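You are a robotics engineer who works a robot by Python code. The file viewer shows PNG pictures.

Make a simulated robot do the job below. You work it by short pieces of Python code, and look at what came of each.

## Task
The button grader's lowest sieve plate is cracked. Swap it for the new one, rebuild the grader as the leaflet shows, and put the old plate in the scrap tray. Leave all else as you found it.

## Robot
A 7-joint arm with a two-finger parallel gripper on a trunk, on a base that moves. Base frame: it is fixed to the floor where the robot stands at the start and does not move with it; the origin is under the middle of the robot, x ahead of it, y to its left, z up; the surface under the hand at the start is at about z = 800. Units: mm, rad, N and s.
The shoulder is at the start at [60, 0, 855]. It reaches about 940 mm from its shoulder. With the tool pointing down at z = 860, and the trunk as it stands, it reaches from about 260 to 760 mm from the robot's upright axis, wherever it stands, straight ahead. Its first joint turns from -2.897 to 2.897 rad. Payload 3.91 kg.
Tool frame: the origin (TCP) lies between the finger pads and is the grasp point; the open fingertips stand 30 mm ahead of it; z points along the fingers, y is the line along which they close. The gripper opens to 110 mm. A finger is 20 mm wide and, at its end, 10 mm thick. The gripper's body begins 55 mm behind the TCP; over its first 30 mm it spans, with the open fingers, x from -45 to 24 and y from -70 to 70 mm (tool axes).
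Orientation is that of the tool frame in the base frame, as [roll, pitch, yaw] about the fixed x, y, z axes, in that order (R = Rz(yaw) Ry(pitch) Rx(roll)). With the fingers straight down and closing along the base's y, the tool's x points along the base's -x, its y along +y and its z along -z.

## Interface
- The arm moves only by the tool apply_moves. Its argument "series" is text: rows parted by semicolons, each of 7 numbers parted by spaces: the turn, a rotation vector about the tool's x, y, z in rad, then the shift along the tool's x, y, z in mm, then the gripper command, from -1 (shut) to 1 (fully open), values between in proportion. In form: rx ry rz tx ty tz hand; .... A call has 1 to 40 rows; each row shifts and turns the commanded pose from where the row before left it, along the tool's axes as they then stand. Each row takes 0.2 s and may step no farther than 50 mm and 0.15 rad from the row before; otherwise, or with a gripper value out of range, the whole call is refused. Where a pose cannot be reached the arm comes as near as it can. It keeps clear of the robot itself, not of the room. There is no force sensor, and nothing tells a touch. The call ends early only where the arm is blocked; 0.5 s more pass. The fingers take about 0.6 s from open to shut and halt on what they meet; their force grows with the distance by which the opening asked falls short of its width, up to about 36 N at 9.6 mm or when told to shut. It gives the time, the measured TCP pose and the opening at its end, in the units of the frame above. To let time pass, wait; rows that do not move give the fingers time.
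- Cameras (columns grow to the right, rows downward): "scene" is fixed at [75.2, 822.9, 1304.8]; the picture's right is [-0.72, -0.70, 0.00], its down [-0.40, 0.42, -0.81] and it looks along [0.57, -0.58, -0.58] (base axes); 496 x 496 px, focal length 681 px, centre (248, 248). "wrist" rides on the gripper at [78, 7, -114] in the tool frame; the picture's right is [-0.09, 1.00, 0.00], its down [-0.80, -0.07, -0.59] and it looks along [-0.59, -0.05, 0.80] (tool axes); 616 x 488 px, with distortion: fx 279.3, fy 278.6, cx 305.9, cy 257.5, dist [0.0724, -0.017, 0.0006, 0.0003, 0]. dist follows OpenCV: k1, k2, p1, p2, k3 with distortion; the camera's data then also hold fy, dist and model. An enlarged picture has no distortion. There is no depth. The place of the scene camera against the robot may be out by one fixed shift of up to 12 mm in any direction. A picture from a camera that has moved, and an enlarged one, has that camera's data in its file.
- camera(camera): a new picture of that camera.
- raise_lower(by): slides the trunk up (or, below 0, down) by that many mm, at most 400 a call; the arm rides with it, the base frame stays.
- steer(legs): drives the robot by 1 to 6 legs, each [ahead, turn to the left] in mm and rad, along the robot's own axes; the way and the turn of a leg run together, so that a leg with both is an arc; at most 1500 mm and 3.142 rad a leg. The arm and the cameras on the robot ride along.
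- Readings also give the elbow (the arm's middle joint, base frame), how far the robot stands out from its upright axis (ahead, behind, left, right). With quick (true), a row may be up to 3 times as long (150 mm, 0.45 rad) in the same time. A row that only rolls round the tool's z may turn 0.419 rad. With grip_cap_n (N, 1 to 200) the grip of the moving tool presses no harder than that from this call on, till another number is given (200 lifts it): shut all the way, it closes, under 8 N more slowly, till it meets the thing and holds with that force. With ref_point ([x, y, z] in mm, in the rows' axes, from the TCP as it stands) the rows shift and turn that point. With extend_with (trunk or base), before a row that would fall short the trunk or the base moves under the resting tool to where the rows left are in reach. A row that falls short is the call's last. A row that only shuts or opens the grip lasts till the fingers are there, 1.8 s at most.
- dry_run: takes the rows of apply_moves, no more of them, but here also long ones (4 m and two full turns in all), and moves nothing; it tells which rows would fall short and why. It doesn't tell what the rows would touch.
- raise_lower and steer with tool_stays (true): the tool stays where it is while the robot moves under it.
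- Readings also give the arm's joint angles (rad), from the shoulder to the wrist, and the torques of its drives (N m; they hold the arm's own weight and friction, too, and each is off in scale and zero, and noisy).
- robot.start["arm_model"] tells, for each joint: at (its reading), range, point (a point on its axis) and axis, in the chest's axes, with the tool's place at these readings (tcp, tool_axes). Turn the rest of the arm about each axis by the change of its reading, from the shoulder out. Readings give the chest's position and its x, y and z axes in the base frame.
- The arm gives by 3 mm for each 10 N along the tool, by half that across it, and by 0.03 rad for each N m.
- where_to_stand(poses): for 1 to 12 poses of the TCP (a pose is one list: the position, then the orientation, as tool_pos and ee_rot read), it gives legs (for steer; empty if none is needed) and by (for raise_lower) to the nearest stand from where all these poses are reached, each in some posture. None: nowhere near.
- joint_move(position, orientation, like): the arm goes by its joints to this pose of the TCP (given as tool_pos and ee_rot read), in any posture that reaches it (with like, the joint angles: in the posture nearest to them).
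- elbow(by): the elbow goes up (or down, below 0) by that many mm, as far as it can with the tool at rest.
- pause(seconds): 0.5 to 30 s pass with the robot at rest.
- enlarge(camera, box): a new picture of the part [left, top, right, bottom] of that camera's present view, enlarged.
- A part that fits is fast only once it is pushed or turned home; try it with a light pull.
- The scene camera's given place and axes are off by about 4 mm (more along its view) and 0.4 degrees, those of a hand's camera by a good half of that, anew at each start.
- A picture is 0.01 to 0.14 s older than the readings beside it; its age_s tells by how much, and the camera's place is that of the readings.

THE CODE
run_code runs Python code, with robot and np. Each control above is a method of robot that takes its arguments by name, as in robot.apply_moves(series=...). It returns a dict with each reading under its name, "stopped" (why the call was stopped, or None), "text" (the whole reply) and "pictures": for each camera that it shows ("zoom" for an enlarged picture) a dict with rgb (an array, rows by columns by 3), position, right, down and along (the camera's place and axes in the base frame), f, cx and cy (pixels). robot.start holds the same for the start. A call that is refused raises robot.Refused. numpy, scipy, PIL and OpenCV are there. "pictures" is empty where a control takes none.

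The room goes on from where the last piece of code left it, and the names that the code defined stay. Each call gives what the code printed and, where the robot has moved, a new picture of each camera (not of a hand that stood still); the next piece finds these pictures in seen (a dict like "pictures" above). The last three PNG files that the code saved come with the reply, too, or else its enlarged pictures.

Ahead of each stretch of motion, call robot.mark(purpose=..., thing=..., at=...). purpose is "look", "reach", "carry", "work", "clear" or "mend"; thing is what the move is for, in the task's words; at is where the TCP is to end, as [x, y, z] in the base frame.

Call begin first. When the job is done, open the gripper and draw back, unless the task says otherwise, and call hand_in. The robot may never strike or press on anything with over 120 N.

Request:
begin()

```text
The code runs in /workdir/runs/start0.
time_s: 0.0
tool_pos: [386.5, 241.4, 985.0]
ee_rot: [3.14, 0.001, 3.14]
width: 109.9
joint angles: [-0.363, 0.052, 0.286, 1.751, -0.016, 1.34, 0.653]
joint torques: [-0.16, -10.21, 0.07, -7.09, 0.07, -0.14, 0.1]
elbow: [109.8, 28.8, 1233.3]
trunk travel left (down, up): [-300.0, 310.0]
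robot x, y, heading: [-0.4, -0.6, 0.005]
stands out: [441.0, 250.0, 312.0, 258.0]
chest position: [0.1, 0.5, 855.3]
chest axes: [[1.0, 0.0, 0.0], [0.0, 1.0, -0.0001], [0.0, 0.0001, 1.0]]
at 0 s; pictures: scene, wrist
```

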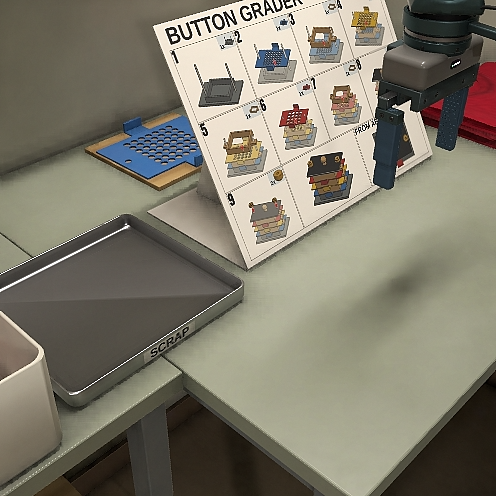

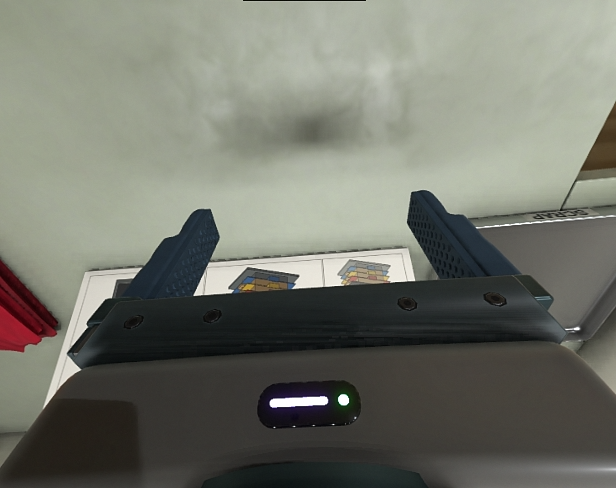

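```python
import json
from PIL import Image
print({k:v for k,v in robot.start.items() if k not in ('pictures','text')})
for c,p in robot.start['pictures'].items():
    print(c,{k:v for k,v in p.items() if k!='rgb'})
def zoom(cam,box,name):
    r=robot.enlarge(camera=cam,box=box)
    p=r['pictures']['zoom']
    Image.fromarray(p['rgb']).save(name)
    print(p['rgb'].shape)
    return p
z1=zoom('scene',[150,0,300,150],'z1.png')
z2=zoom('scene',[280,0,430,150],'z2.png')
z3=zoom('scene',[210,110,370,270],'z3.png')
```

```text
{'stopped': None, 'time_s': 0.0, 'tool_pos': [386.5, 241.4, 985.0], 'ee_rot': [3.14, 0.001, 3.14], 'width': 109.9, 'joint angles': [-0.363, 0.052, 0.286, 1.751, -0.016, 1.34, 0.653], 'joint torques': [-0.16, -10.21, 0.07, -7.09, 0.07, -0.14, 0.1], 'elbow': [109.8, 28.8, 1233.3], 'trunk travel left (down, up)': [-300.0, 310.0], 'robot x, y, heading': [-0.4, -0.6, 0.005], 'stands out': [441.0, 250.0, 312.0, 258.0], 'chest position': [0.1, 0.5, 855.3], 'chest axes': [[1.0, 0.0, 0.0], [0.0, 1.0, -0.0001], [0.0, 0.0001, 1.0]], 'arm_model': {'at': [-0.36303, 0.05288, 0.28693, 1.75091, -0.01536, 1.33989, 0.6531], 'range': [[-2.86234, 2.86234], [-1.46608, 2.05949], [-2.56563, 2.56563], [0.03491, 2.56563], [-2.86234, 2.86234], [-2.00713, 2.00713], [-3.00197, 3.00197]], 'point': [[60.0, -0.1, -159.9], [60.0, -0.1, 0.1], [65.6, 2.0, 113.9], [108.8, 29.8, 377.6], [202.6, 100.9, 388.8], [386.6, 241.7, 334.4], [386.6, 241.7, 264.4]], 'axis': [[0.0, 0.0001, -1.0], [-0.3551, 0.9348, 0.0001], [0.0494, 0.0186, 0.9986], [-0.6048, 0.7962, 0.0151], [0.7731, 0.5916, -0.2287], [-0.6077, 0.7942, 0.0002], [0.0, 0.0002, -1.0]], 'slides': [False, False, False, False, False, False, False], 'tcp': [386.6, 241.7, 129.4], 'tool_axes': [[-1.0, 0.0, 0.0], [0.0, 1.0, 0.0002], [0.0, 0.0002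, -1.0]]}}
scene {'position': array([  75.2,  822.9, 1304.8]), 'right': array([-0.7161, -0.698 ,  0.    ]), 'down': array([-0.4046,  0.4151, -0.8149]), 'along': array([ 0.5688, -0.5835, -0.5797]), 'f': 681.4, 'cx': 248.0, 'cy': 248.0, 'age_s': 0.08}
wrist {'position': array([ 308.2,  249.5, 1097.8]), 'right': array([0.0871, 0.9962, 0.0013]), 'down': array([ 0.8015, -0.0709,  0.5937]), 'along': array([ 0.5915, -0.0507, -0.8046]), 'f': 279.3, 'cx': 305.9, 'cy': 257.5, 'fy': 278.6, 'dist': array([ 0.0724, -0.017 ,  0.0006,  0.0003,  0.    ]), 'model': 'radial', 'age_s': 0.047}
(496, 496, 3)
(496, 496, 3)
(496, 496, 3)
at 0 s; pictures: z1.png, z2.png, z3.png
```

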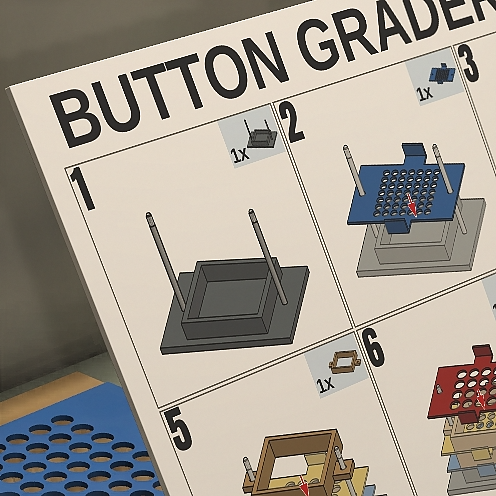

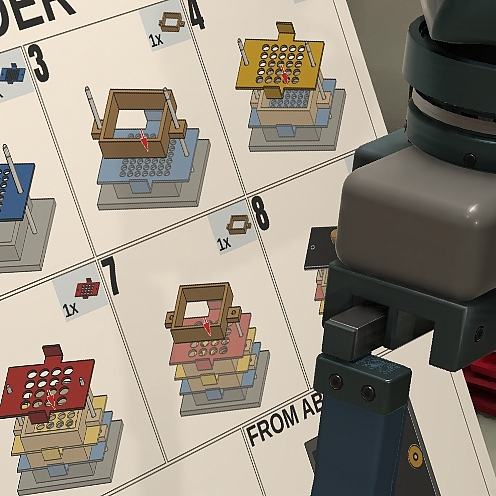

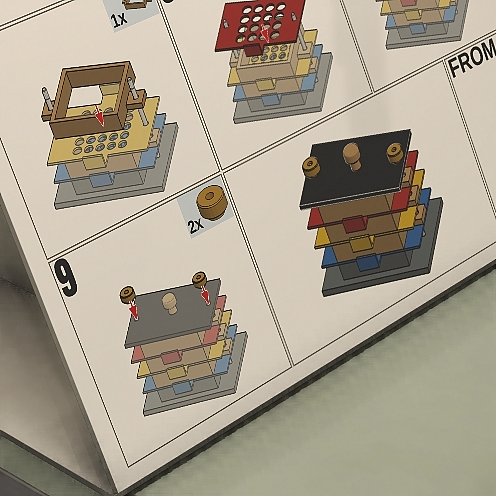

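```python
import cv2
def ray(p,u,v):
    if 'dist' in p and p.get('dist') is not None:
        K=np.array([[p['f'],0,p['cx']],[0,p.get('fy',p['f']),p['cy']],[0,0,1]])
        x,y=cv2.undistortPoints(np.array([[[u,v]]],float),K,np.array(p['dist'],float))[0,0]
    else:
        x=(u-p['cx'])/p['f'];y=(v-p['cy'])/p.get('fy',p['f'])
    d=np.array(p['along'])+x*np.array(p['right'])+y*np.array(p['down'])
    return np.array(p['position'],float),d/np.linalg.norm(d)
def onz(p,u,v,z=800):
    o,d=ray(p,u,v); return o+d*(z-o[2])/d[2]
def proj(p,P):
    P=np.atleast_2d(np.array(P,float))-np.array(p['position'])
    c=np.stack([P@np.array(p['right']),P@np.array(p['down']),P@np.array(p['along'])],1)
    K=np.array([[p['f'],0,p['cx']],[0,p.get('fy',p['f']),p['cy']],[0,0,1]])
    dist=np.array(p['dist'],float) if p.get('dist') is not None else np.zeros(5)
    uv,_=cv2.projectPoints(c,np.zeros(3),np.zeros(3),K,dist)
    return uv[:,0,:]
def tri(obs):
    A=np.zeros((3,3));b=np.zeros(3)
    for p,u,v in obs:
        o,d=ray(p,u,v);M=np.eye(3)-np.outer(d,d);A+=M;b+=M@o
    X=np.linalg.solve(A,b)
    return X,[float(np.linalg.norm(np.cross(X-ray(p,u,v)[0],ray(p,u,v)[1]))) for p,u,v in obs]
np.set_printoptions(precision=1,suppress=True)
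S0=robot.start['pictures']['scene'];W0=robot.start['pictures']['wrist']
for n,uv in dict(corner=(340,490),edge1=(496,355),edge2=(183,370),leafL=(247,268),leafR=(432,158),blue=(150,150),scrapC=(100,300),scrap1=(243,285),scrap2=(127,215),scrap3=(75,400),red=(470,130),leafback=(148,210)).items():
    print(n,onz(S0,*uv))
for uv in [(243,0),(365,0),(0,0),(616,0),(0,300),(616,110)]:
    print(uv,onz(W0,*uv))
z1=zoom('scene',[70,90,220,240],'z1.png')
z2=zoom('scene',[396,50,496,150],'z2.png')
z3=zoom('wrist',[200,0,400,160],'z3.png')
```

```text
corner [266.  514.9 800. ]
edge1 [249.7 272.  800. ]
edge2 [468. 515. 800.]
leafL [541.8 346.  800. ]
leafR [533.8 -61.2 800. ]
blue [871.9 230.4 800. ]
scrapC [620.6 508.2 800. ]
scrap1 [521.9 373.2 800. ]
scrap2 [743.8 374.7 800. ]
scrap3 [513.  614.9 800. ]
red [ 542.  -193.2  800. ]
leafback [733.3 346.5 800. ]
(243, 0) [277.9 204.1 800. ]
(365, 0) [286.1 297.2 800. ]
(0, 0) [265.6  22.  800. ]
(616, 0) [306.3 484.9 800. ]
(0, 300) [ 562.9 -201.7  800. ]
(616, 110) [385.1 526.4 800. ]
(496, 496, 3)
(496, 496, 3)
(488, 616, 3)
at 0 s; pictures: z1.png, z2.png, z3.png
```

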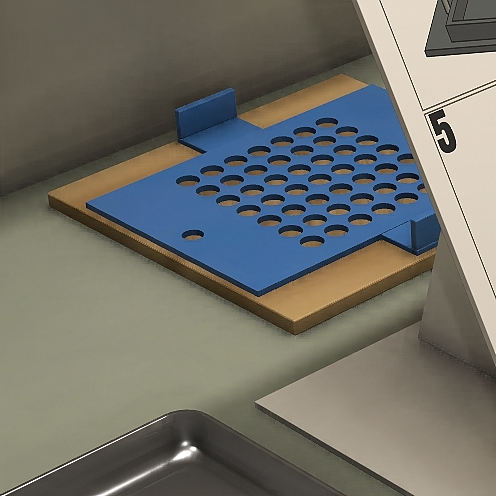

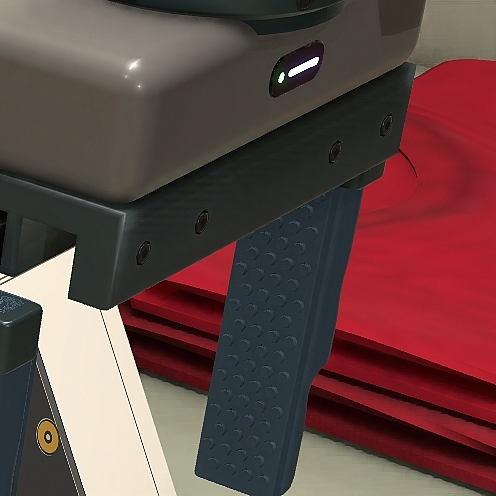

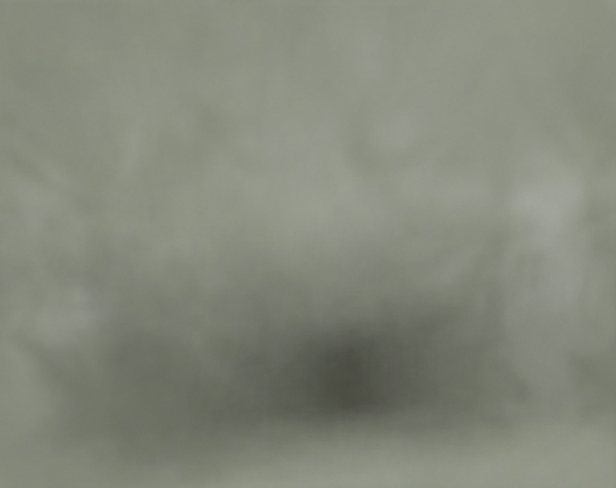

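```python
from scipy.spatial.transform import Rotation as Rot, Slerp
def Rrpy(e): return Rot.from_euler('xyz',e).as_matrix()
RD=np.diag([-1.,1,-1])
def Rz(a): return Rot.from_euler('z',a).as_matrix()
def Ry(a): return Rot.from_euler('y',a).as_matrix()
def Rx(a): return Rot.from_euler('x',a).as_matrix()
def Rd(yaw_deg=0,tilt_deg=0): return Rz(np.radians(yaw_deg))@Ry(-np.radians(tilt_deg))@RD
ST=dict(p=np.array(robot.start['tool_pos'],float),R=Rrpy(robot.start['ee_rot']),g=1.0,last=robot.start)
def gcmd(w): return float(np.clip(w/55.-1,-1,1))
def plan(wps,step=45,rot=0.13,blend=0):
    # wps: list of (pos,R,grip[,step]); straight pieces, corners rounded by blend
    p,R,g=ST['p'].copy(),ST['R'].copy(),ST['g']
    poses=[]
    for w in wps:
        p1=p if w[0] is None else np.array(w[0],float);R1=R if w[1] is None else w[1];g1=g if w[2] is None else w[2]
        s=w[3] if len(w)>3 else step
        rv=Rot.from_matrix(R.T@R1).as_rotvec()
        n=max(1,int(np.ceil(max(np.linalg.norm(p1-p)/s,np.linalg.norm(rv)/rot)-1e-6)))
        for i in range(1,n+1):
            t=i/n
            poses.append((p+(p1-p)*t,R@Rot.from_rotvec(rv*t).as_matrix(),g+(g1-g)*t))
        p,R,g=p1,R1,g1
    return poses
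def rows_of(poses,p=None,R=None):
    p=ST['p'] if p is None else p;R=ST['R'] if R is None else R
    out=[]
    for p1,R1,g in poses:
        rv=Rot.from_matrix(R.T@R1).as_rotvec();t=R.T@(p1-p)
        out.append('%.5f %.5f %.5f %.3f %.3f %.3f %.4f'%(*rv,*t,g));p,R=p1,R1
    return out
def report(r):
    ST['last']=r
    e=np.array(r['tool_pos'])-ST['p'];er=Rot.from_matrix(Rrpy(r['ee_rot'])@ST['R'].T).as_rotvec()
    print('t',r['time_s'],'pos',r['tool_pos'],'err',e,'rerr(mrad)',er*1000,'w',r['width'],'stop',r['stopped'])
    print('   q',r['joint angles'],'tq',r['joint torques'],'elbow',r['elbow'])
def run(poses,**kw):
    r=None
    while poses:
        ch,poses=poses[:40],poses[40:]
        r=robot.apply_moves(series='; '.join(rows_of(ch)),**kw)
        ST['p'],ST['R'],ST['g']=ch[-1][0].copy(),ch[-1][1].copy(),ch[-1][2]
        report(r)
        if r['stopped']:
            print(r['text']);ST['p']=np.array(r['tool_pos'],float);ST['R']=Rrpy(r['ee_rot']);raise RuntimeError('stopped')
    return r
def go(wps,step=45,rot=0.13,**kw): return run(plan(wps,step,rot),**kw)
def dry(wps):
    ps=plan(wps,step=200,rot=0.6)
    r=robot.dry_run(series='; '.join(rows_of(ps)));print(r['text']);return r
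def cam(c='wrist',name=None):
    p=robot.camera(camera=c)['pictures'][c]
    if name: Image.fromarray(p['rgb']).save(name)
    return p
dry([([420,60,1230],Rd(0,8),1)])
robot.mark(purpose='look',thing='button grader',at=[420,60,1230])
r=go([([420,60,1230],Rd(0,8),1)])
print(r['text'])
```

```text
every row is in reach
t 2.0 pos [419.8, 58.3, 1227.2] err [-0.2 -1.7 -2.8] rerr(mrad) [-3.6  4.6  2.1] w 109.9 stop None
   q [-0.134, 0.019, 0.045, 1.066, -0.031, 1.922, 0.166] tq [-0.7, -8.75, 0.21, -5.53, -0.04, -0.38, 0.13] elbow [106.1, 4.5, 1233.7]
time_s: 2.0
tool_pos: [419.8, 58.3, 1227.2]
ee_rot: [-3.138, 0.135, -3.139]
width: 109.9
joint angles: [-0.134, 0.019, 0.045, 1.066, -0.031, 1.922, 0.166]
joint torques: [-0.7, -8.75, 0.21, -5.53, -0.04, -0.38, 0.13]
elbow: [106.1, 4.5, 1233.7]
joints allow a turn about the tool's z of: [2.793, -3.142]
trunk travel left (down, up): [-300.0, 310.0]
robot x, y, heading: [-0.4, -0.6, 0.005]
stands out: [456.0, 250.0, 280.0, 258.0]
chest position: [0.1, 0.5, 855.3]
chest axes: [[1.0, 0.0, -0.0001], [0.0, 1.0, 0.0], [0.0001, 0.0, 1.0]]
at 2 s; pictures: scene, wrist
```

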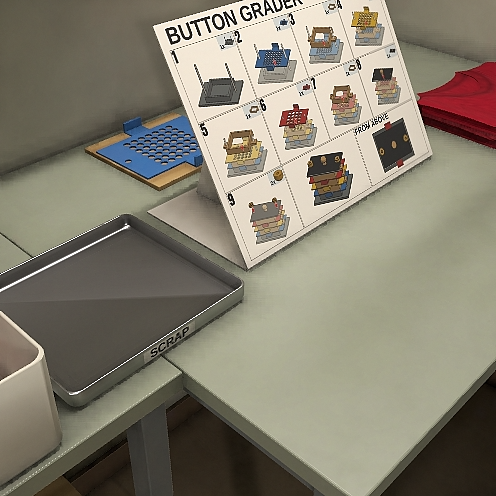

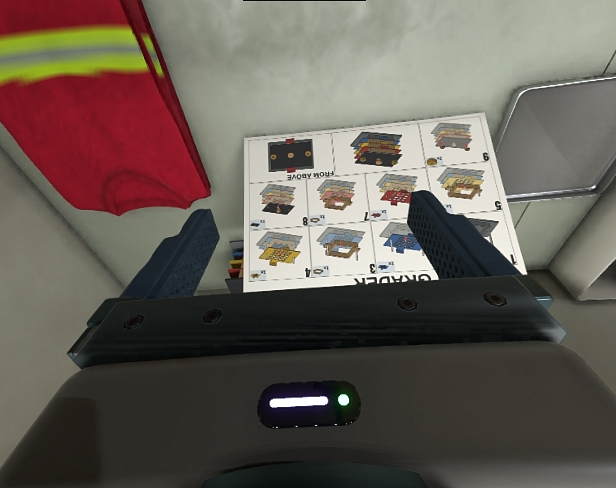

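```python
W1=seen['wrist'];S1=seen['scene']
print(W1['position'],onz(W1,232,245),onz(W1,232,285))
for n,uv in dict(lb=(243,138),rb=(485,112),vest1=(210,198),vest2=(140,0),vest3=(80,210),wall=(550,268),wall2=(0,148),wall3=(120,280)).items(): print(n,onz(W1,*uv))
z1=zoom('scene',[345,95,435,185],'z1.png')
z2=zoom('scene',[290,135,375,220],'z2.png')
z3=zoom('wrist',[185,215,305,310],'z3.png')
```

```text
[ 326.1   65.8 1329.2] [ 779.3 -156.1  800. ] [ 931.9 -197.9  800. ]
lb [522.4 -63.6 800. ]
rb [520.8 361.5 800. ]
vest1 [ 641.5 -165.8  800. ]
vest2 [ 335.7 -155.3  800. ]
vest3 [ 649.7 -452.8  800. ]
wall [939.9 666.9 800. ]
wall2 [ 510.6 -504.   800. ]
wall3 [ 879.1 -494.7  800. ]
(496, 496, 3)
(496, 496, 3)
(488, 616, 3)
at 2 s; pictures: z1.png, z2.png, z3.png
```

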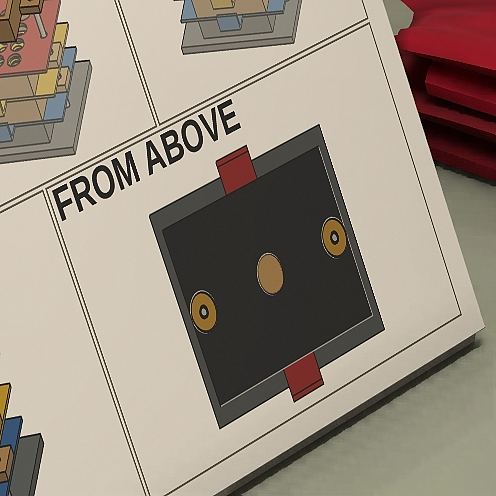

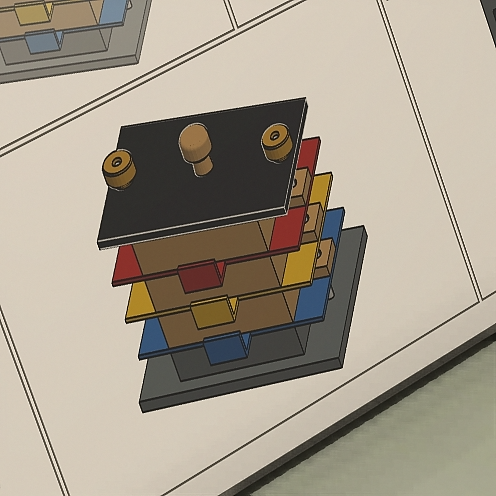

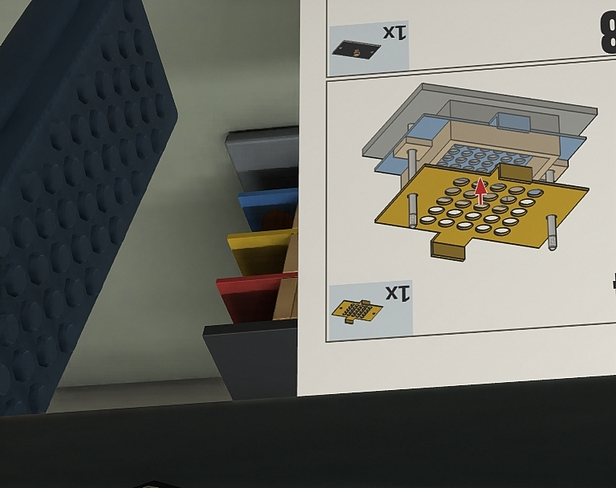

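```python
z1=zoom('scene',[230,15,315,100],'z1.png')
z2=zoom('scene',[285,0,370,85],'z2.png')
z3=zoom('scene',[345,35,430,120],'z3.png')
```

```text
(496, 496, 3)
(496, 496, 3)
(496, 496, 3)
at 2 s; pictures: z1.png, z2.png, z3.png
```

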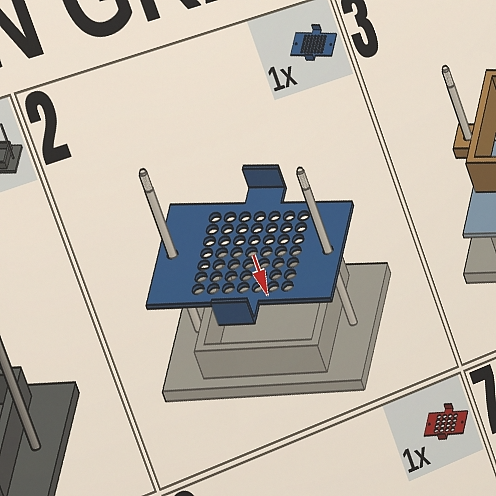

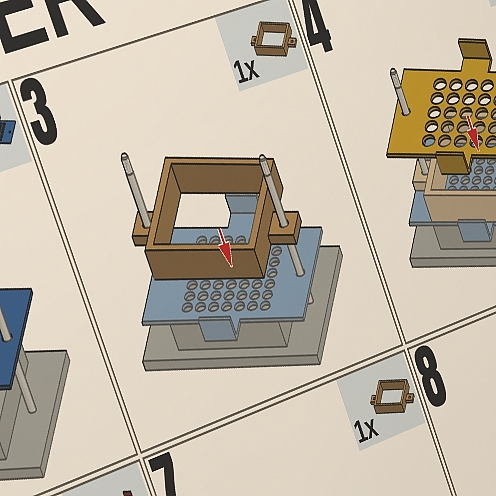

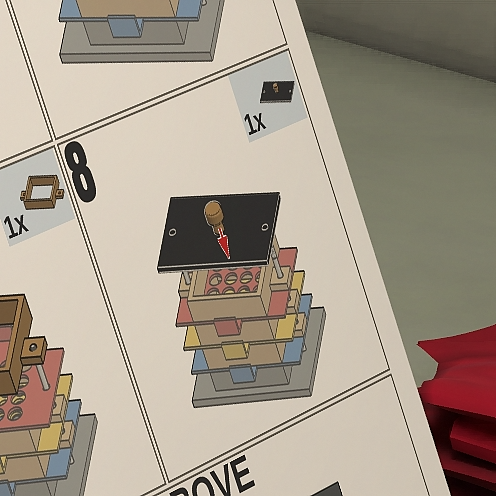

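```python
a=zoom('wrist',[230,100,520,330],'z1.png')
b=zoom('scene',[130,0,450,320],'z2.png')
print({k:v for k,v in a.items() if k!='rgb'})
print({k:v for k,v in b.items() if k!='rgb'})
def eul(R): return [float(x) for x in Rot.from_matrix(R).as_euler('xyz')]
for P in ([[850,-60,960]],[[850,-60,1050],[850,-60,830],[880,230,820]],):
    r=robot.where_to_stand(poses=[list(p)+eul(Rd(0)) for p in P]);print(r['text'])
```

```text
(488, 616, 3)
(496, 496, 3)
{'position': array([ 326.1,   65.8, 1329.2]), 'right': array([0.1, 1. , 0. ]), 'down': array([ 0.7, -0.1,  0.7]), 'along': array([ 0.7, -0.1, -0.7]), 'f': 601.9, 'cx': 166.5, 'cy': 332.4, 'age_s': 0.025}
{'position': array([  75.2,  822.9, 1304.8]), 'right': array([-0.7, -0.7,  0. ]), 'down': array([-0.4,  0.4, -0.8]), 'along': array([ 0.6, -0.6, -0.6]), 'f': 1056.1, 'cx': 182.9, 'cy': 384.4, 'age_s': 0.058}
legs: [[225.0, 0.0]]
by: 300.0
legs: [[300.0, 0.0]]
by: 300.0
at 2 s; pictures: scene, wrist, z1.png, z2.png
```

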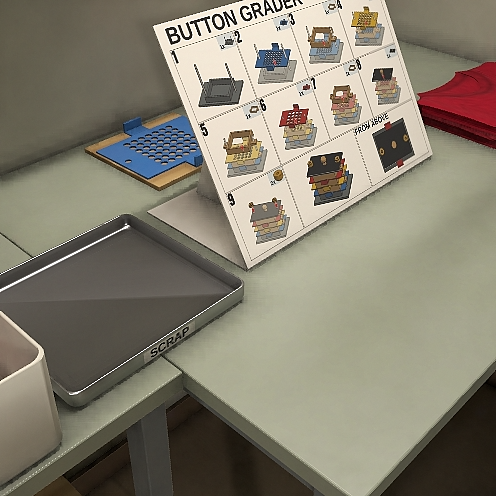

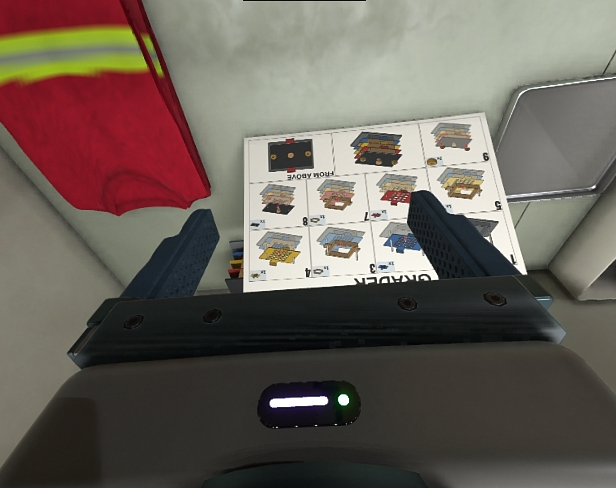

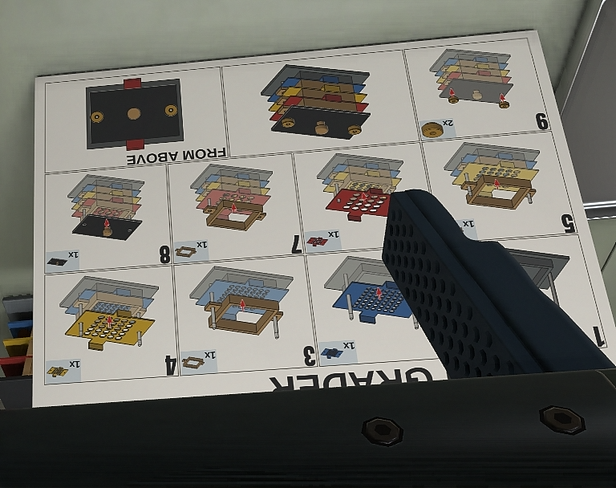

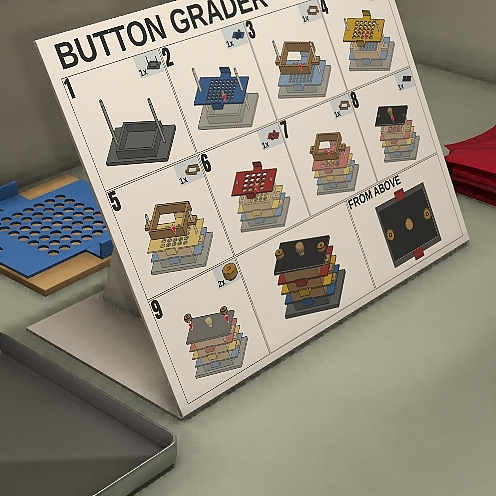

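```python
pts={'bl':((537,30),(183,415)),'br':((35,76),(486,241)),'knob':((134,113),(409,223)),'nut2x':((432,129),(230,271)),'n3':((311,357),(246,25)),'n4':((168,366),(324,8)),'n9':((542,121),(156,309)),'n1':((597,337),(70,88))}
Q={}
for k,(u,v) in pts.items():
    Q[k],e=tri([(a,*u),(b,*v)]);print(k,Q[k],e)
A=np.array(list(Q.values()));c=A.mean(0);n=np.linalg.svd(A-c)[2][2];print(n*100)
def onplane(p,u,v,c,n):
    o,d=ray(p,u,v);return o+d*((c-o)@n)/(d@n)
print('top left',onplane(b,35,40,c,n))
for uv in [(226,136),(299,127)]: print(onz(z3 if False else W1,185+uv[0]*120/616,215+uv[1]*95/488,810))
print(robot.start['text'])
```

```text
bl [522.4 357.3 812.4] [5.875494192062443, 5.875494192062603]
br [515.1 -58.5 812.8] [1.093762157818952, 1.0937621578188637]
knob [546.4  25.9 848.2] [6.131934084645293, 6.131934084645184]
nut2x [564.3 260.4 883. ] [5.7269429231934925, 5.726942923193534]
n3 [ 655.8  146.6 1034.1] [5.987958911253371, 5.987958911253317]
n4 [ 657.4   41.5 1028.8] [3.17661776275084, 3.1766177627509946]
n9 [564.6 344.2 883.7] [5.420234744358449, 5.420234744358516]
n1 [ 651.7  345.1 1033.9] [4.079335917651347, 4.079335917651476]
[-85.3  -0.1  52.3]
top left [ 677.5  355.9 1068.7]
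[ 758.8 -156.   810. ]
[ 756.4 -120.4  810. ]
time_s: 0.0
tool_pos: [386.5, 241.4, 985.0]
ee_rot: [3.14, 0.001, 3.14]
width: 109.9
joint angles: [-0.363, 0.052, 0.286, 1.751, -0.016, 1.34, 0.653]
joint torques: [-0.16, -10.21, 0.07, -7.09, 0.07, -0.14, 0.1]
elbow: [109.8, 28.8, 1233.3]
trunk travel left (down, up): [-300.0, 310.0]
robot x, y, heading: [-0.4, -0.6, 0.005]
stands out: [441.0, 250.0, 312.0, 258.0]
chest position: [0.1, 0.5, 855.3]
chest axes: [[1.0, 0.0, 0.0], [0.0, 1.0, -0.0001], [0.0, 0.0001, 1.0]]
at 2 s; pictures: none, as the robot has not moved
```

```python
robot.mark(purpose='reach',thing='button grader',at=[570,-150,1220])
r=robot.raise_lower(by=300,tool_stays=True);report(r)
dry([([570,-150,1220],Rd(90),1)])
r=go([([570,-150,1220],Rd(90),1)]);print(r['text'])
```

```text
t 7.0 pos [419.5, 59.0, 1226.0] err [-0.5 -1.  -4. ] rerr(mrad) [-4.6  4.6  2. ] w 109.9 stop None
   q [-0.155, -0.094, 0.021, 2.08, -0.031, 1.023, 0.19] tq [0.07, -7.78, -0.19, -7.04, 0.04, -0.22, 0.07] elbow [62.4, 1.9, 1533.8]
every row is in reach
t 10.2 pos [568.4, -151.0, 1219.2] err [-1.6 -1.  -0.8] rerr(mrad) [3.  1.6 6.8] w 109.9 stop None
   q [0.227, 0.408, -0.084, 1.452, 0.037, 1.283, -1.89] tq [-0.55, -17.57, -0.61, -6.75, -0.02, -0.26, 0.13] elbow [241.5, -46.4, 1486.7]
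time_s: 10.2
tool_pos: [568.4, -151.0, 1219.2]
ee_rot: [3.14, 0.003, -1.564]
width: 109.9
joint angles: [0.227, 0.408, -0.084, 1.452, 0.037, 1.283, -1.89]
joint torques: [-0.55, -17.57, -0.61, -6.75, -0.02, -0.26, 0.13]
elbow: [241.5, -46.4, 1486.7]
joints allow a turn about the tool's z of: [5.585, -1.222]
trunk travel left (down, up): [-600.0, 10.0]
robot x, y, heading: [-0.4, -0.6, 0.005]
stands out: [640.0, 250.0, 280.0, 258.0]
chest position: [-0.6, -0.4, 1154.4]
chest axes: [[1.0, 0.0, 0.0001], [0.0, 1.0, -0.0002], [-0.0001, 0.0002, 1.0]]
at 10 s; pictures: scene, wrist
```

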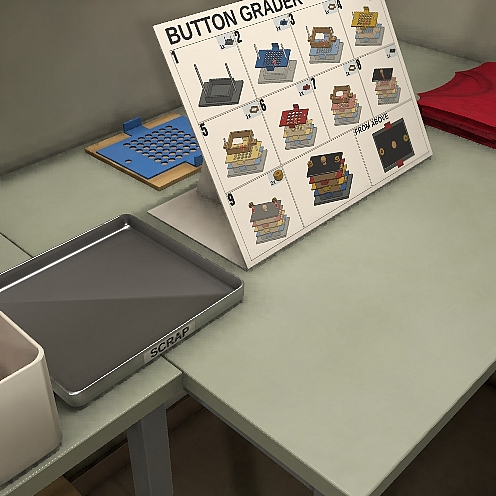

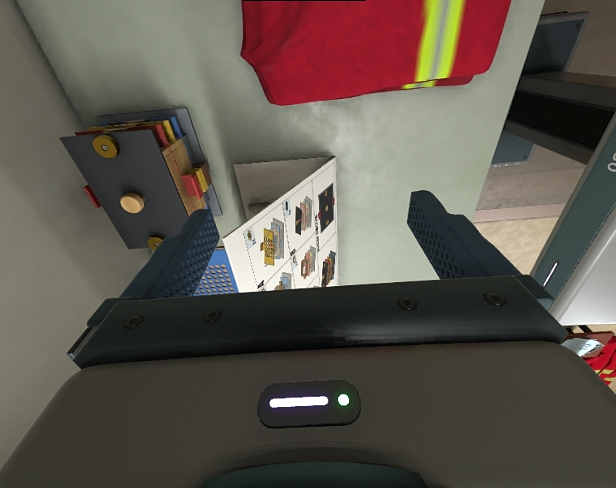

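```python
W2=seen['wrist']
g1=zoom('wrist',[50,90,260,270],'z1.png')
t1=zoom('wrist',[416,0,616,200],'z2.png')
t2=zoom('wrist',[416,150,616,400],'z3.png')
print(W2['position'])
for n,uv in dict(edge1=(545,0),edge2=(475,215),wall1=(20,0),wall2=(85,125),foot1=(234,163),foot2=(336,156),vest=(272,104),vest2=(243,55),vest3=(470,85)).items(): print(n,onz(W2,*uv))
```

```text
(488, 616, 3)
(488, 616, 3)
(488, 616, 3)
[ 562.7 -229.6 1332.7]
edge1 [ 235.9 -242.6  800. ]
edge2 [233.7  83.9 800. ]
wall1 [ 943.4 -300.6  800. ]
wall2 [ 945.1 -146.9  800. ]
foot1 [711.1 -67.7 800. ]
foot2 [519.7 -65.  800. ]
vest [ 624.6 -157.6  800. ]
vest2 [ 657.8 -223.8  800. ]
vest3 [ 307.6 -153.6  800. ]
at 10 s; pictures: z1.png, z2.png, z3.png
```

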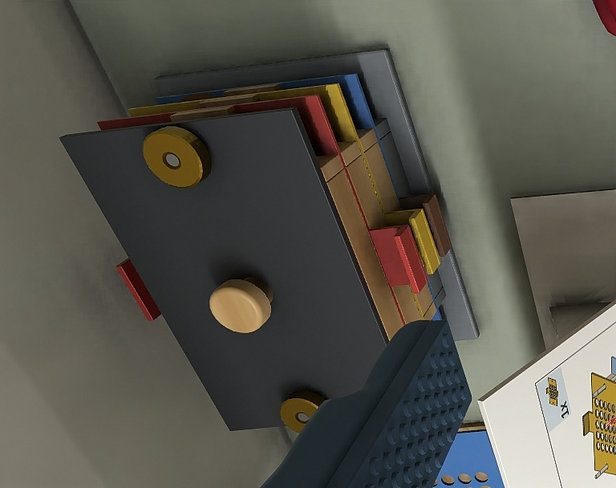

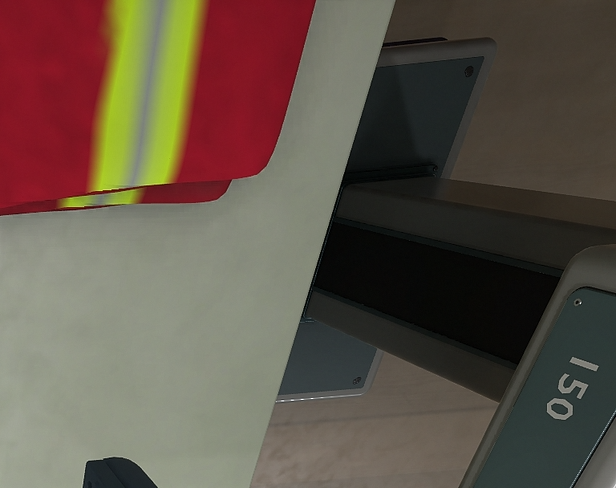

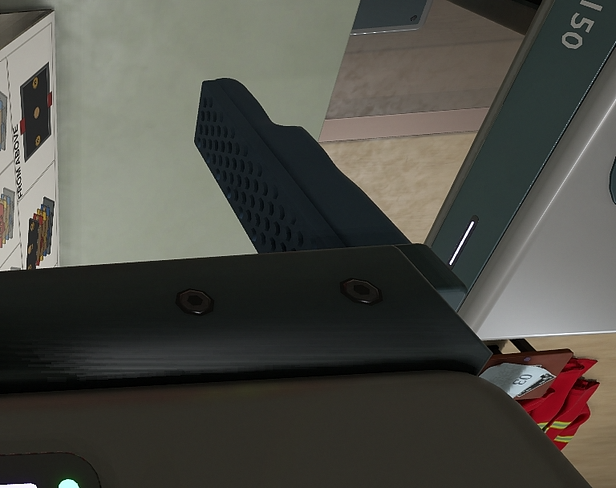

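```python
def onx(p,u,v,x):
    o,d=ray(p,u,v); return o+d*(x-o[0])/d[0]
def ony(p,u,v,y):
    o,d=ray(p,u,v); return o+d*(y-o[1])/d[1]
for uv in [(495,40),(365,395)]: print(onx(t1,*uv,-250))
for z in (200,250,300):
    print(z,[onz(t1,*uv,z) for uv in [(437,178),(345,185),(335,217),(313,288),(305,318)]])
for y in (-60,-80,-100): print('col edge',y,ony(t1,345,186,y),ony(t1,616,238,y),ony(t1,338,215,y),ony(t1,560,270,y))
for y in (60,80): print('col edge',y,ony(t1,306,316,y),ony(t1,500,402,y))
for y in (-150,-200): print('chest',y,ony(t1,580,248,y))
for z in (1000,1100,1150): print('chest',z,onz(t1,580,248,z),onz(t2,425,245,z))
print('base corners',[onz(g1,*uv,810) for uv in [(387,49),(157,77),(478,338)]])
for z in (900,920,940,960): print(z,[onz(g1,*uv,z) for uv in [(293,110),(59,137),(230,431)]])
print(tri([(g1,387,49),(W1,185+226*120/616,215+136*95/488)]))
print(tri([(g1,293,110),(W1,185+204*120/616,215+330*95/488)]))
```

```text
[-250.  -217.2  226.7]
[-250.   210.8  230.7]
200 [array([-260.6,  -73. ,  200. ]), array([-139.5,  -75.1,  200. ]), array([-139.1,  -37.1,  200. ]), array([-138.3,   54. ,  200. ]), array([-139.9,   95.7,  200. ])]
250 [array([-224.2,  -79.9,  250. ]), array([-108.5,  -81.9,  250. ]), array([-108.1,  -45.6,  250. ]), array([-107.4,   41.5,  250. ]), array([-108.9,   81.3,  250. ])]
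300 [array([-187.9,  -86.9,  300. ]), array([-77.5, -88.7, 300. ]), array([-77.1, -54.1, 300. ]), array([-76.4,  28.9, 300. ]), array([-77.9,  67. , 300. ])]
col edge -60 [-202.6  -60.    99. ] [-180.7  -60.   571.5] [-65.4 -60.  323.6] [-53.6 -60.  667.4]
col edge -80 [-112.3  -80.   244.5] [-93.1 -80.  661.2] [  8.6 -80.  442.6] [ 19.1 -80.  745.8]
col edge -100 [ -22.1 -100.   390. ] [  -5.4 -100.   751. ] [  82.7 -100.   561.6] [  91.7 -100.   824.3]
col edge 60 [-68.8  60.  315.5] [-71.   60.  652.9]
col edge 80 [-112.4   80.   245.3] [-114.7   80.   606. ]
chest -150 [ 239.1 -150.   987.7]
chest -200 [ 442.4 -200.  1204.4]
chest 1000 [ 250.6 -152.8 1000. ] [ 250.8   78.5 1000. ]
chest 1100 [ 344.4 -175.9 1100. ] [ 344.5  -14.1 1100. ]
chest 1150 [ 391.3 -187.4 1150. ] [ 391.4  -60.4 1150. ]
base corners [array([ 763.2, -163.7,  810. ]), array([ 910.1, -160.5,  810. ]), array([759.4,  34.1, 810. ])]
900 [array([ 787.3, -151.2,  900. ]), array([ 917.4, -148.5,  900. ]), array([912.9,  44.4, 900. ])]
920 [array([ 776.9, -154.8,  920. ]), array([ 901. , -152.3,  920. ]), array([896.7,  31.7, 920. ])]
940 [array([ 766.5, -158.4,  940. ]), array([ 884.6, -156. ,  940. ]), array([880.5,  19.1, 940. ])]
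960 [array([ 756.2, -162.1,  960. ]), array([ 868.2, -159.8,  960. ]), array([864.3,   6.4, 960. ])]
(array([ 768.7, -161.7,  797.3]), [0.7063415239633722, 0.7063415239635202])
(array([ 781.7, -152.9,  912. ]), [0.701621954010154, 0.7016219540103298])
at 10 s; pictures: none, as the robot has not moved
```

```python
from PIL import ImageDraw
def overlay(p,lines,name,box=None,scale=2,pts=None):
    im=Image.fromarray(p['rgb'])
    if box is None: box=(0,0,im.width,im.height)
    im=im.crop(box).resize((int((box[2]-box[0])*scale),int((box[3]-box[1])*scale)),Image.BICUBIC)
    d=ImageDraw.Draw(im)
    for L,col in lines:
        uv=(proj(p,L)+0.5-np.array(box[:2]))*scale
        if len(uv)==1: d.ellipse([uv[0,0]-2,uv[0,1]-2,uv[0,0]+2,uv[0,1]+2],outline=col)
        else: d.line([tuple(x) for x in uv],fill=col,width=1)
    im.save(name)
def rect(x0,x1,y0,y1,z): return np.array([[x0,y0,z],[x1,y0,z],[x1,y1,z],[x0,y1,z],[x0,y0,z]],float)
def circ(c,r,n=40): 
    t=np.linspace(0,2*np.pi,n+1);return np.array(c,float)+r*np.stack([np.cos(t),np.sin(t),0*t],1)
T=np.array([386.5,241.4,985])
L=[(T+rect(-24,45,-70,70,55),'red'),(T+rect(-24,45,-70,70,85),'red'),(T+rect(-10,10,55,65,-30),'yellow'),(T+rect(-10,10,-65,-55,-30),'yellow'),(circ(T+[0,0,135],45),'cyan'),(circ(T+[0,0,165],45),'cyan'),(np.array([T+[-78,7,114]]),'white')]
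overlay(S0,L,'z1.png',box=(340,0,496,200),scale=4)
print('leaf top right',ony(g1,478,401,-65), onplane(g1,478,401,c,n))
g2=zoom('wrist',[200,130,360,300],'z2.png')
g3=zoom('wrist',[160,145,240,225],'z3.png')
```

```text
Traceback (most recent call last):
  File "code11", line 19, in <module>
    print('leaf top right',ony(g1,478,401,-65), onplane(g1,478,401,c,n))
                                                ~~~~~~~^^^^^^^^^^^^^^^^
  File "code7", line 8, in onplane
    o,d=ray(p,u,v);return o+d*((c-o)@n)/(d@n)
                               ~~~~~^~
numpy._core._exceptions._UFuncNoLoopError: ufunc 'matmul' did not contain a loop with signature matching types (dtype('float64'), dtype('<U5')) -> None
at 10 s; pictures: z1.png
```

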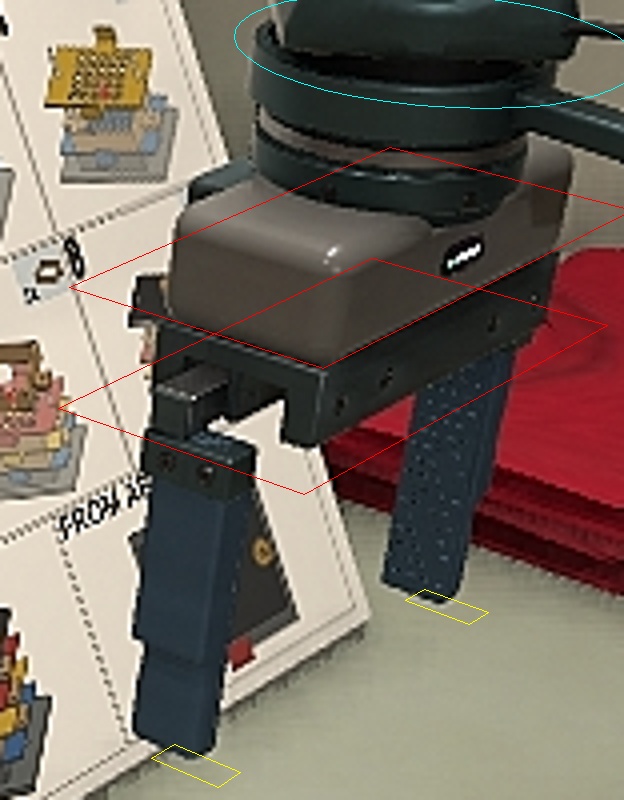

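```python
print('leaf top right',ony(g1,478,401,-65), ony(g1,478,401,-62))
g2=zoom('wrist',[200,130,360,300],'z2.png')
g3=zoom('wrist',[160,145,240,225],'z3.png')
g4=zoom('wrist',[55,100,165,230],'z1.png')
```

```text
leaf top right [ 671.7  -65.  1063.3] [ 673.7  -62.  1058.4]
(488, 616, 3)
(488, 616, 3)
(488, 616, 3)
at 10 s; pictures: z2.png, z3.png, z1.png
```

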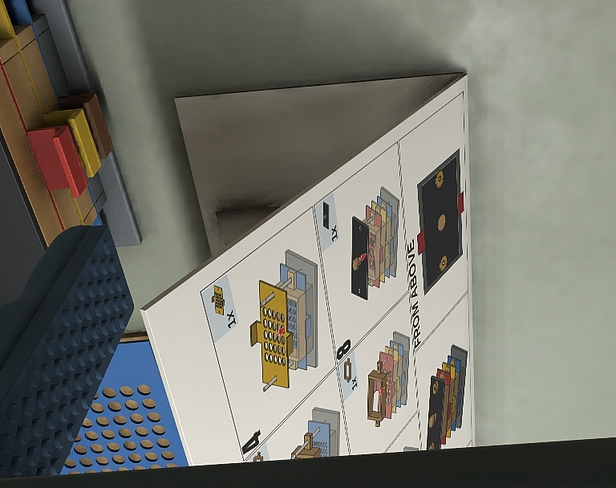

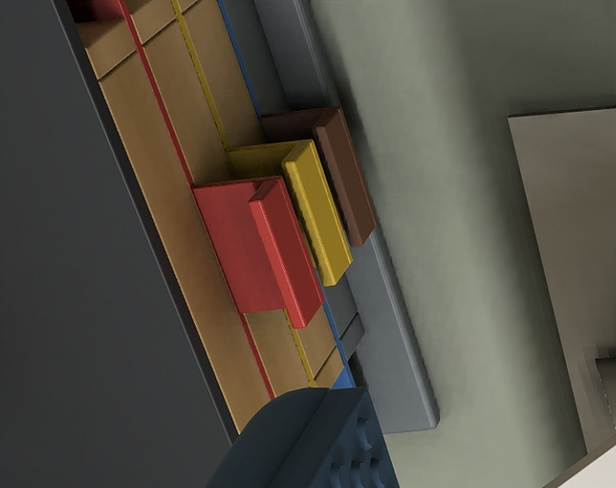

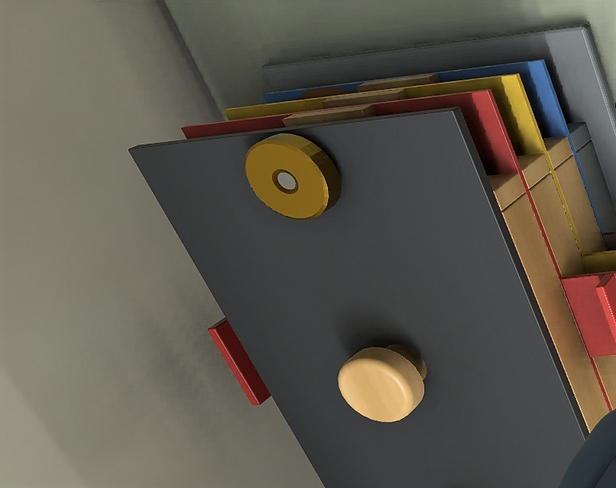

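```python
for z in (880,920,960): print(z,onz(t2,550,336,z),onz(t2,470,300,z),onz(t1,580,248,z-50))
robot.mark(purpose='reach',thing='right nut of the grader',at=[838,-150,1220])
r=robot.steer(legs=[[270,0]])
print(r['text'])
ST['p']=np.array(r['tool_pos'],float);ST['R']=Rrpy(r['ee_rot'])
```

```text
880 [-68.4 352.7 880. ] [ 55.3 279.8 880. ] [  91.2 -113.6  830. ]
920 [-12.7 301.2 920. ] [100.2 234.8 920. ] [ 128.7 -122.8  870. ]
960 [ 43.1 249.8 960. ] [145.  189.8 960. ] [ 166.2 -132.1  910. ]
time_s: 12.6
tool_pos: [843.9, -150.5, 1221.1]
ee_rot: [3.14, 0.003, -1.566]
width: 109.9
joint angles: [0.227, 0.41, -0.086, 1.45, 0.037, 1.285, -1.888]
joint torques: [-0.17, -17.46, -0.33, -7.0, 0.03, -0.2, 0.08]
elbow: [514.1, -46.3, 1486.8]
trunk travel left (down, up): [-599.0, 11.0]
robot x, y, heading: [272.6, 5.0, 0.0]
stands out: [640.0, 250.0, 280.0, 258.0]
chest position: [272.3, 0.5, 1153.2]
chest axes: [[1.0, 0.0001, 0.0002], [-0.0001, 1.0, 0.0], [-0.0002, 0.0, 1.0]]
at 13 s; pictures: scene, wrist
```

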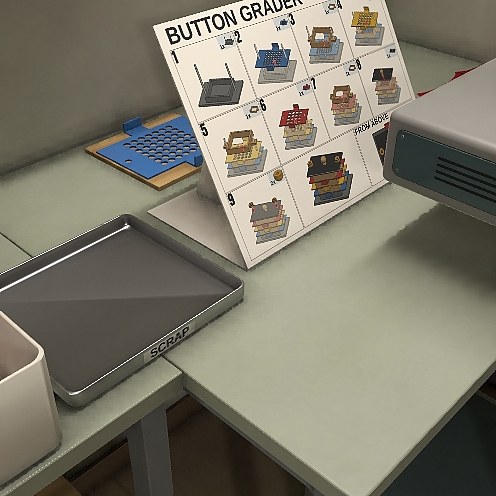

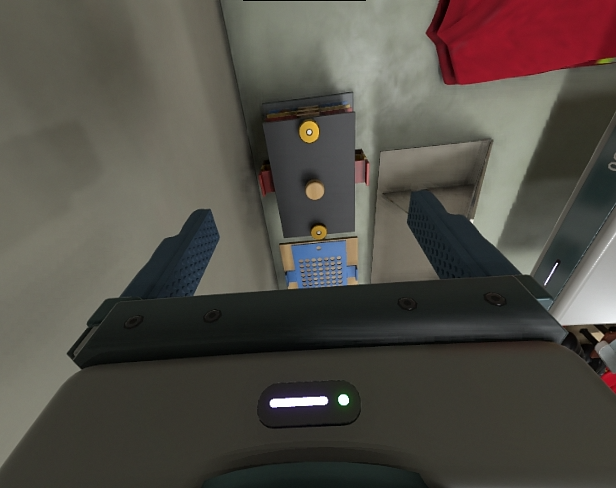

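```python
W3=seen['wrist'];S3=seen['scene']
print(ony(S3,387,180,280),ony(S3,395,115,280),ony(S3,496,228,280))
h1=zoom('wrist',[240,85,390,204],'z1.png')
h2=zoom('wrist',[245,145,385,256],'z2.png')
h3=zoom('wrist',[270,215,370,294],'z3.png')
```

```text
[402.9 280.  952.2] [ 403.8  280.  1024.6] [279.7 280.  949.7]
(488, 616, 3)
(488, 616, 3)
(488, 616, 3)
at 13 s; pictures: z1.png, z2.png, z3.png
```

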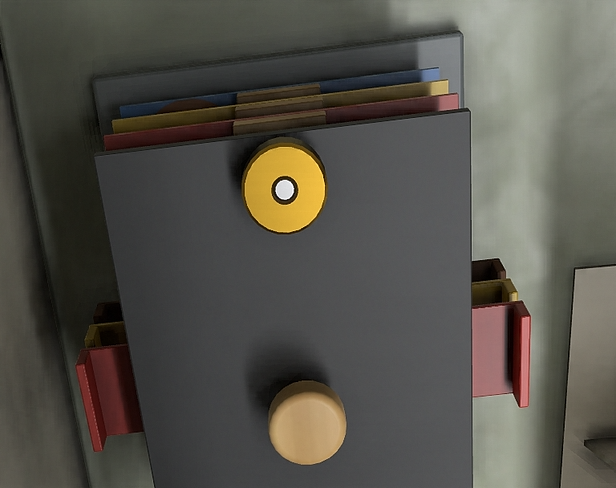

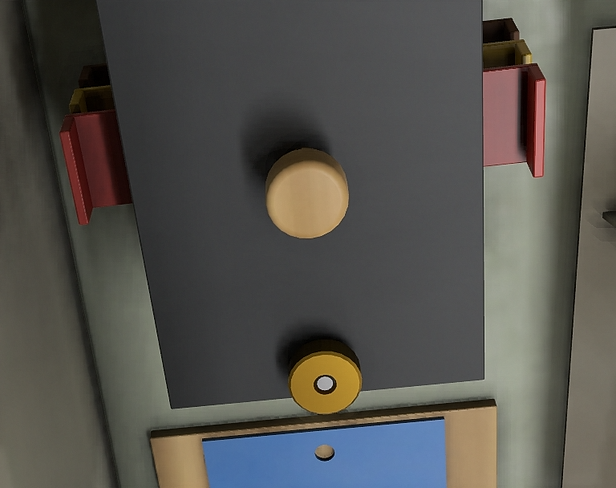

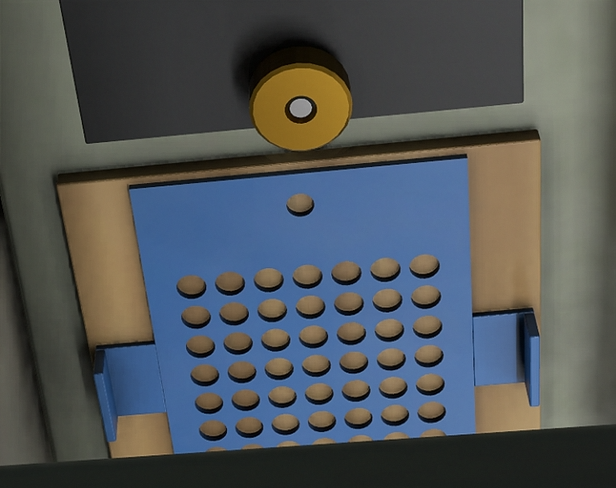

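```python
def T(n,*obs):
    X,e=tri(obs);print(n,X,np.round(e,2));return X
T('nutR',(g4,286,181),(h1,285,189))
T('nutL',(g1,302,416),(h2,325,383))
T('lid nr',(g4,454,111),(h1,470,111))
T('lid fr',(g4,129,148),(h1,95,155))
T('lid fl',(g1,230,431),(h2,171,408))
T('red nr',(g4,471,91),(h1,457,95))
T('red fr',(g4,182,127),(h1,104,137))
T('yel nr',(g4,517,74),(h1,447,81))
T('yel fr',(g4,225,109),(h1,112,120))
T('blue nr',(g4,541,60),(h1,438,69))
T('blue fr',(g4,265,93),(h1,120,106))
T('base nr',(g4,584,29),(h1,460,33))
T('base fr',(g4,263,67),(h1,94,79))
T('knob',(g4,380,385),(h1,307,427))
T('redlip a',(g3,262,198),(h1,530,317))
T('redlip b',(g3,305,327),(h1,528,406))
T('redlip a2',(g3,249,199),(h1,521,318))
T('redlip far a',(g4,209,329),(h1,77,364))
T('redlip far b',(g4,254,405),(h1,95,451))
T('foot',(g2,175,98),(h1,575,268))
print('wall',onz(h1,0,115),onz(h1,75,420),onz(W3,222,0))
for z in (808,812):
  print(z,[onz(h3,*uv,z) for uv in [(129,187),(467,157),(300,204),(58,182),(539,139),(473,314),(474,387)]])
```

```text
nutR [ 838.1 -139.9  936.2] [0.1 0.1]
nutL [834.5  14.9 936. ] [0.4 0.4]
lid nr [ 777.  -154.7  920.5] [0.1 0.1]
lid fr [ 899.3 -152.4  921.6] [0.2 0.2]
lid fl [895.8  30.9 921.1] [0.1 0.1]
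red nr [ 778.6 -156.7  900.1] [0.6 0.6]
red fr [ 900.  -152.2  890.2] [0.3 0.3]
yel nr [ 777.1 -154.9  861.1] [0.5 0.5]
yel fr [ 900.2 -152.5  862. ] [0.2 0.2]
blue nr [ 777.2 -155.1  834.2] [0.5 0.5]
blue fr [ 900.3 -152.5  833.4] [0.3 0.3]
base nr [ 765.4 -162.4  807.7] [0.2 0.2]
base fr [ 912.3 -159.3  808.8] [0.2 0.2]
knob [836.4 -61.7 941.6] [0.8 0.8]
redlip a [751.4 -81.3 903.9] [0.7 0.7]
redlip b [750.7 -46.5 905.1] [0.2 0.2]
redlip a2 [754.8 -81.3 904.1] [0.8 0.8]
redlip far a [921.4 -77.8 905.2] [0. 0.]
redlip far b [920.9 -42.3 905.1] [0.1 0.1]
foot [712.1 -65.3 801. ] [0. 0.]
wall [ 954.9 -148.1  800. ] [948.7 -13.2 800. ] [ 945.5 -282.9  800. ]
808 [array([899. , 122.7, 808. ]), array([775.3, 120.3, 808. ]), array([836.9, 135.7, 808. ]), array([924.7, 118.3, 808. ]), array([749.4, 114.7, 808. ]), array([773. , 193.4, 808. ]), array([772.6, 230.9, 808. ])]
812 [array([898.6, 120. , 812. ]), array([775.7, 117.6, 812. ]), array([836.9, 132.9, 812. ]), array([924. , 115.6, 812. ]), array([750.1, 112.1, 812. ]), array([773.5, 190.1, 812. ]), array([773. , 227.4, 812. ])]
at 13 s; pictures: none, as the robot has not moved
```

```python
PIC=[]
def zoomat(P,half,name=None,ref=None):
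    # enlarged wrist picture round the 3D point P
    p=ref if ref is not None else cam('wrist')
    u,v=proj(p,P)[0];hw=half;hh=half*488/616
    u=min(max(u,hw),616-hw);v=min(max(v,hh),488-hh)
    z=robot.enlarge(camera='wrist',box=[int(u-hw),int(v-hh),int(u+hw),int(v+hh)])['pictures']['zoom']
    z['tp']=np.array(ST['last']['tool_pos']);z['tR']=Rrpy(ST['last']['ee_rot'])
    if name: Image.fromarray(z['rgb']).save(name)
    return z
ST['last']=r
for z in (h1,h2,h3): z['tp']=np.array(r['tool_pos']);z['tR']=Rrpy(r['ee_rot'])
NR=np.array([838.1,-139.9,936.2]);NL=np.array([834.5,14.9,936.0])
robot.mark(purpose='reach',thing='right nut',at=[838,-140,954])
r=go([([838,-140,1090],Rd(0),gcmd(80))],rot=0.145)
Wa=cam('wrist','z1.png')
a1=zoomat(NR,55,None,Wa);a2=zoomat(NL,55,None,Wa)
r=go([([838,-140,1000],Rd(-115),gcmd(48))],rot=0.145)
Wb=cam('wrist')
b1=zoomat(NR,55,'z2.png',Wb)
Image.fromarray(np.hstack([a1['rgb'],a2['rgb']])).save('z3.png')
print(r['text'])
```

```text
t 15.2 pos [836.1, -138.9, 1088.8] err [-1.9  1.1 -1.2] rerr(mrad) [ 1.6  1.  -3.6] w 80.1 stop None
   q [0.007, 0.527, -0.356, 1.696, 0.218, 0.956, -0.442] tq [-0.5, -18.3, -1.92, -5.88, 0.05, -0.22, 0.09] elbow [553.8, -16.1, 1464.1]
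t 18.7 pos [838.0, -138.3, 998.8] err [ 0.   1.7 -1.2] rerr(mrad) [-2.4 -2.8 -2.5] w 47.6 stop None
   q [-0.262, 0.784, -0.749, 1.754, 0.672, 0.876, 1.222] tq [0.14, -19.27, -4.39, -4.49, 0.11, -0.23, 0.05] elbow [617.6, 50.9, 1401.2]
time_s: 18.7
tool_pos: [838.0, -138.3, 998.8]
ee_rot: [3.138, 0.001, 1.132]
width: 47.6
joint angles: [-0.262, 0.784, -0.749, 1.754, 0.672, 0.876, 1.222]
joint torques: [0.14, -19.27, -4.39, -4.49, 0.11, -0.23, 0.05]
elbow: [617.6, 50.9, 1401.2]
joints allow a turn about the tool's z of: [2.094, -5.585]
trunk travel left (down, up): [-599.0, 11.0]
robot x, y, heading: [272.7, 5.0, 0.0]
stands out: [627.0, 250.0, 280.0, 258.0]
chest position: [272.7, 0.5, 1153.1]
chest axes: [[1.0, 0.0001, -0.0001], [-0.0001, 1.0, 0.0], [0.0001, 0.0, 1.0]]
at 19 s; pictures: scene, wrist, z1.png, z2.png, z3.png
```

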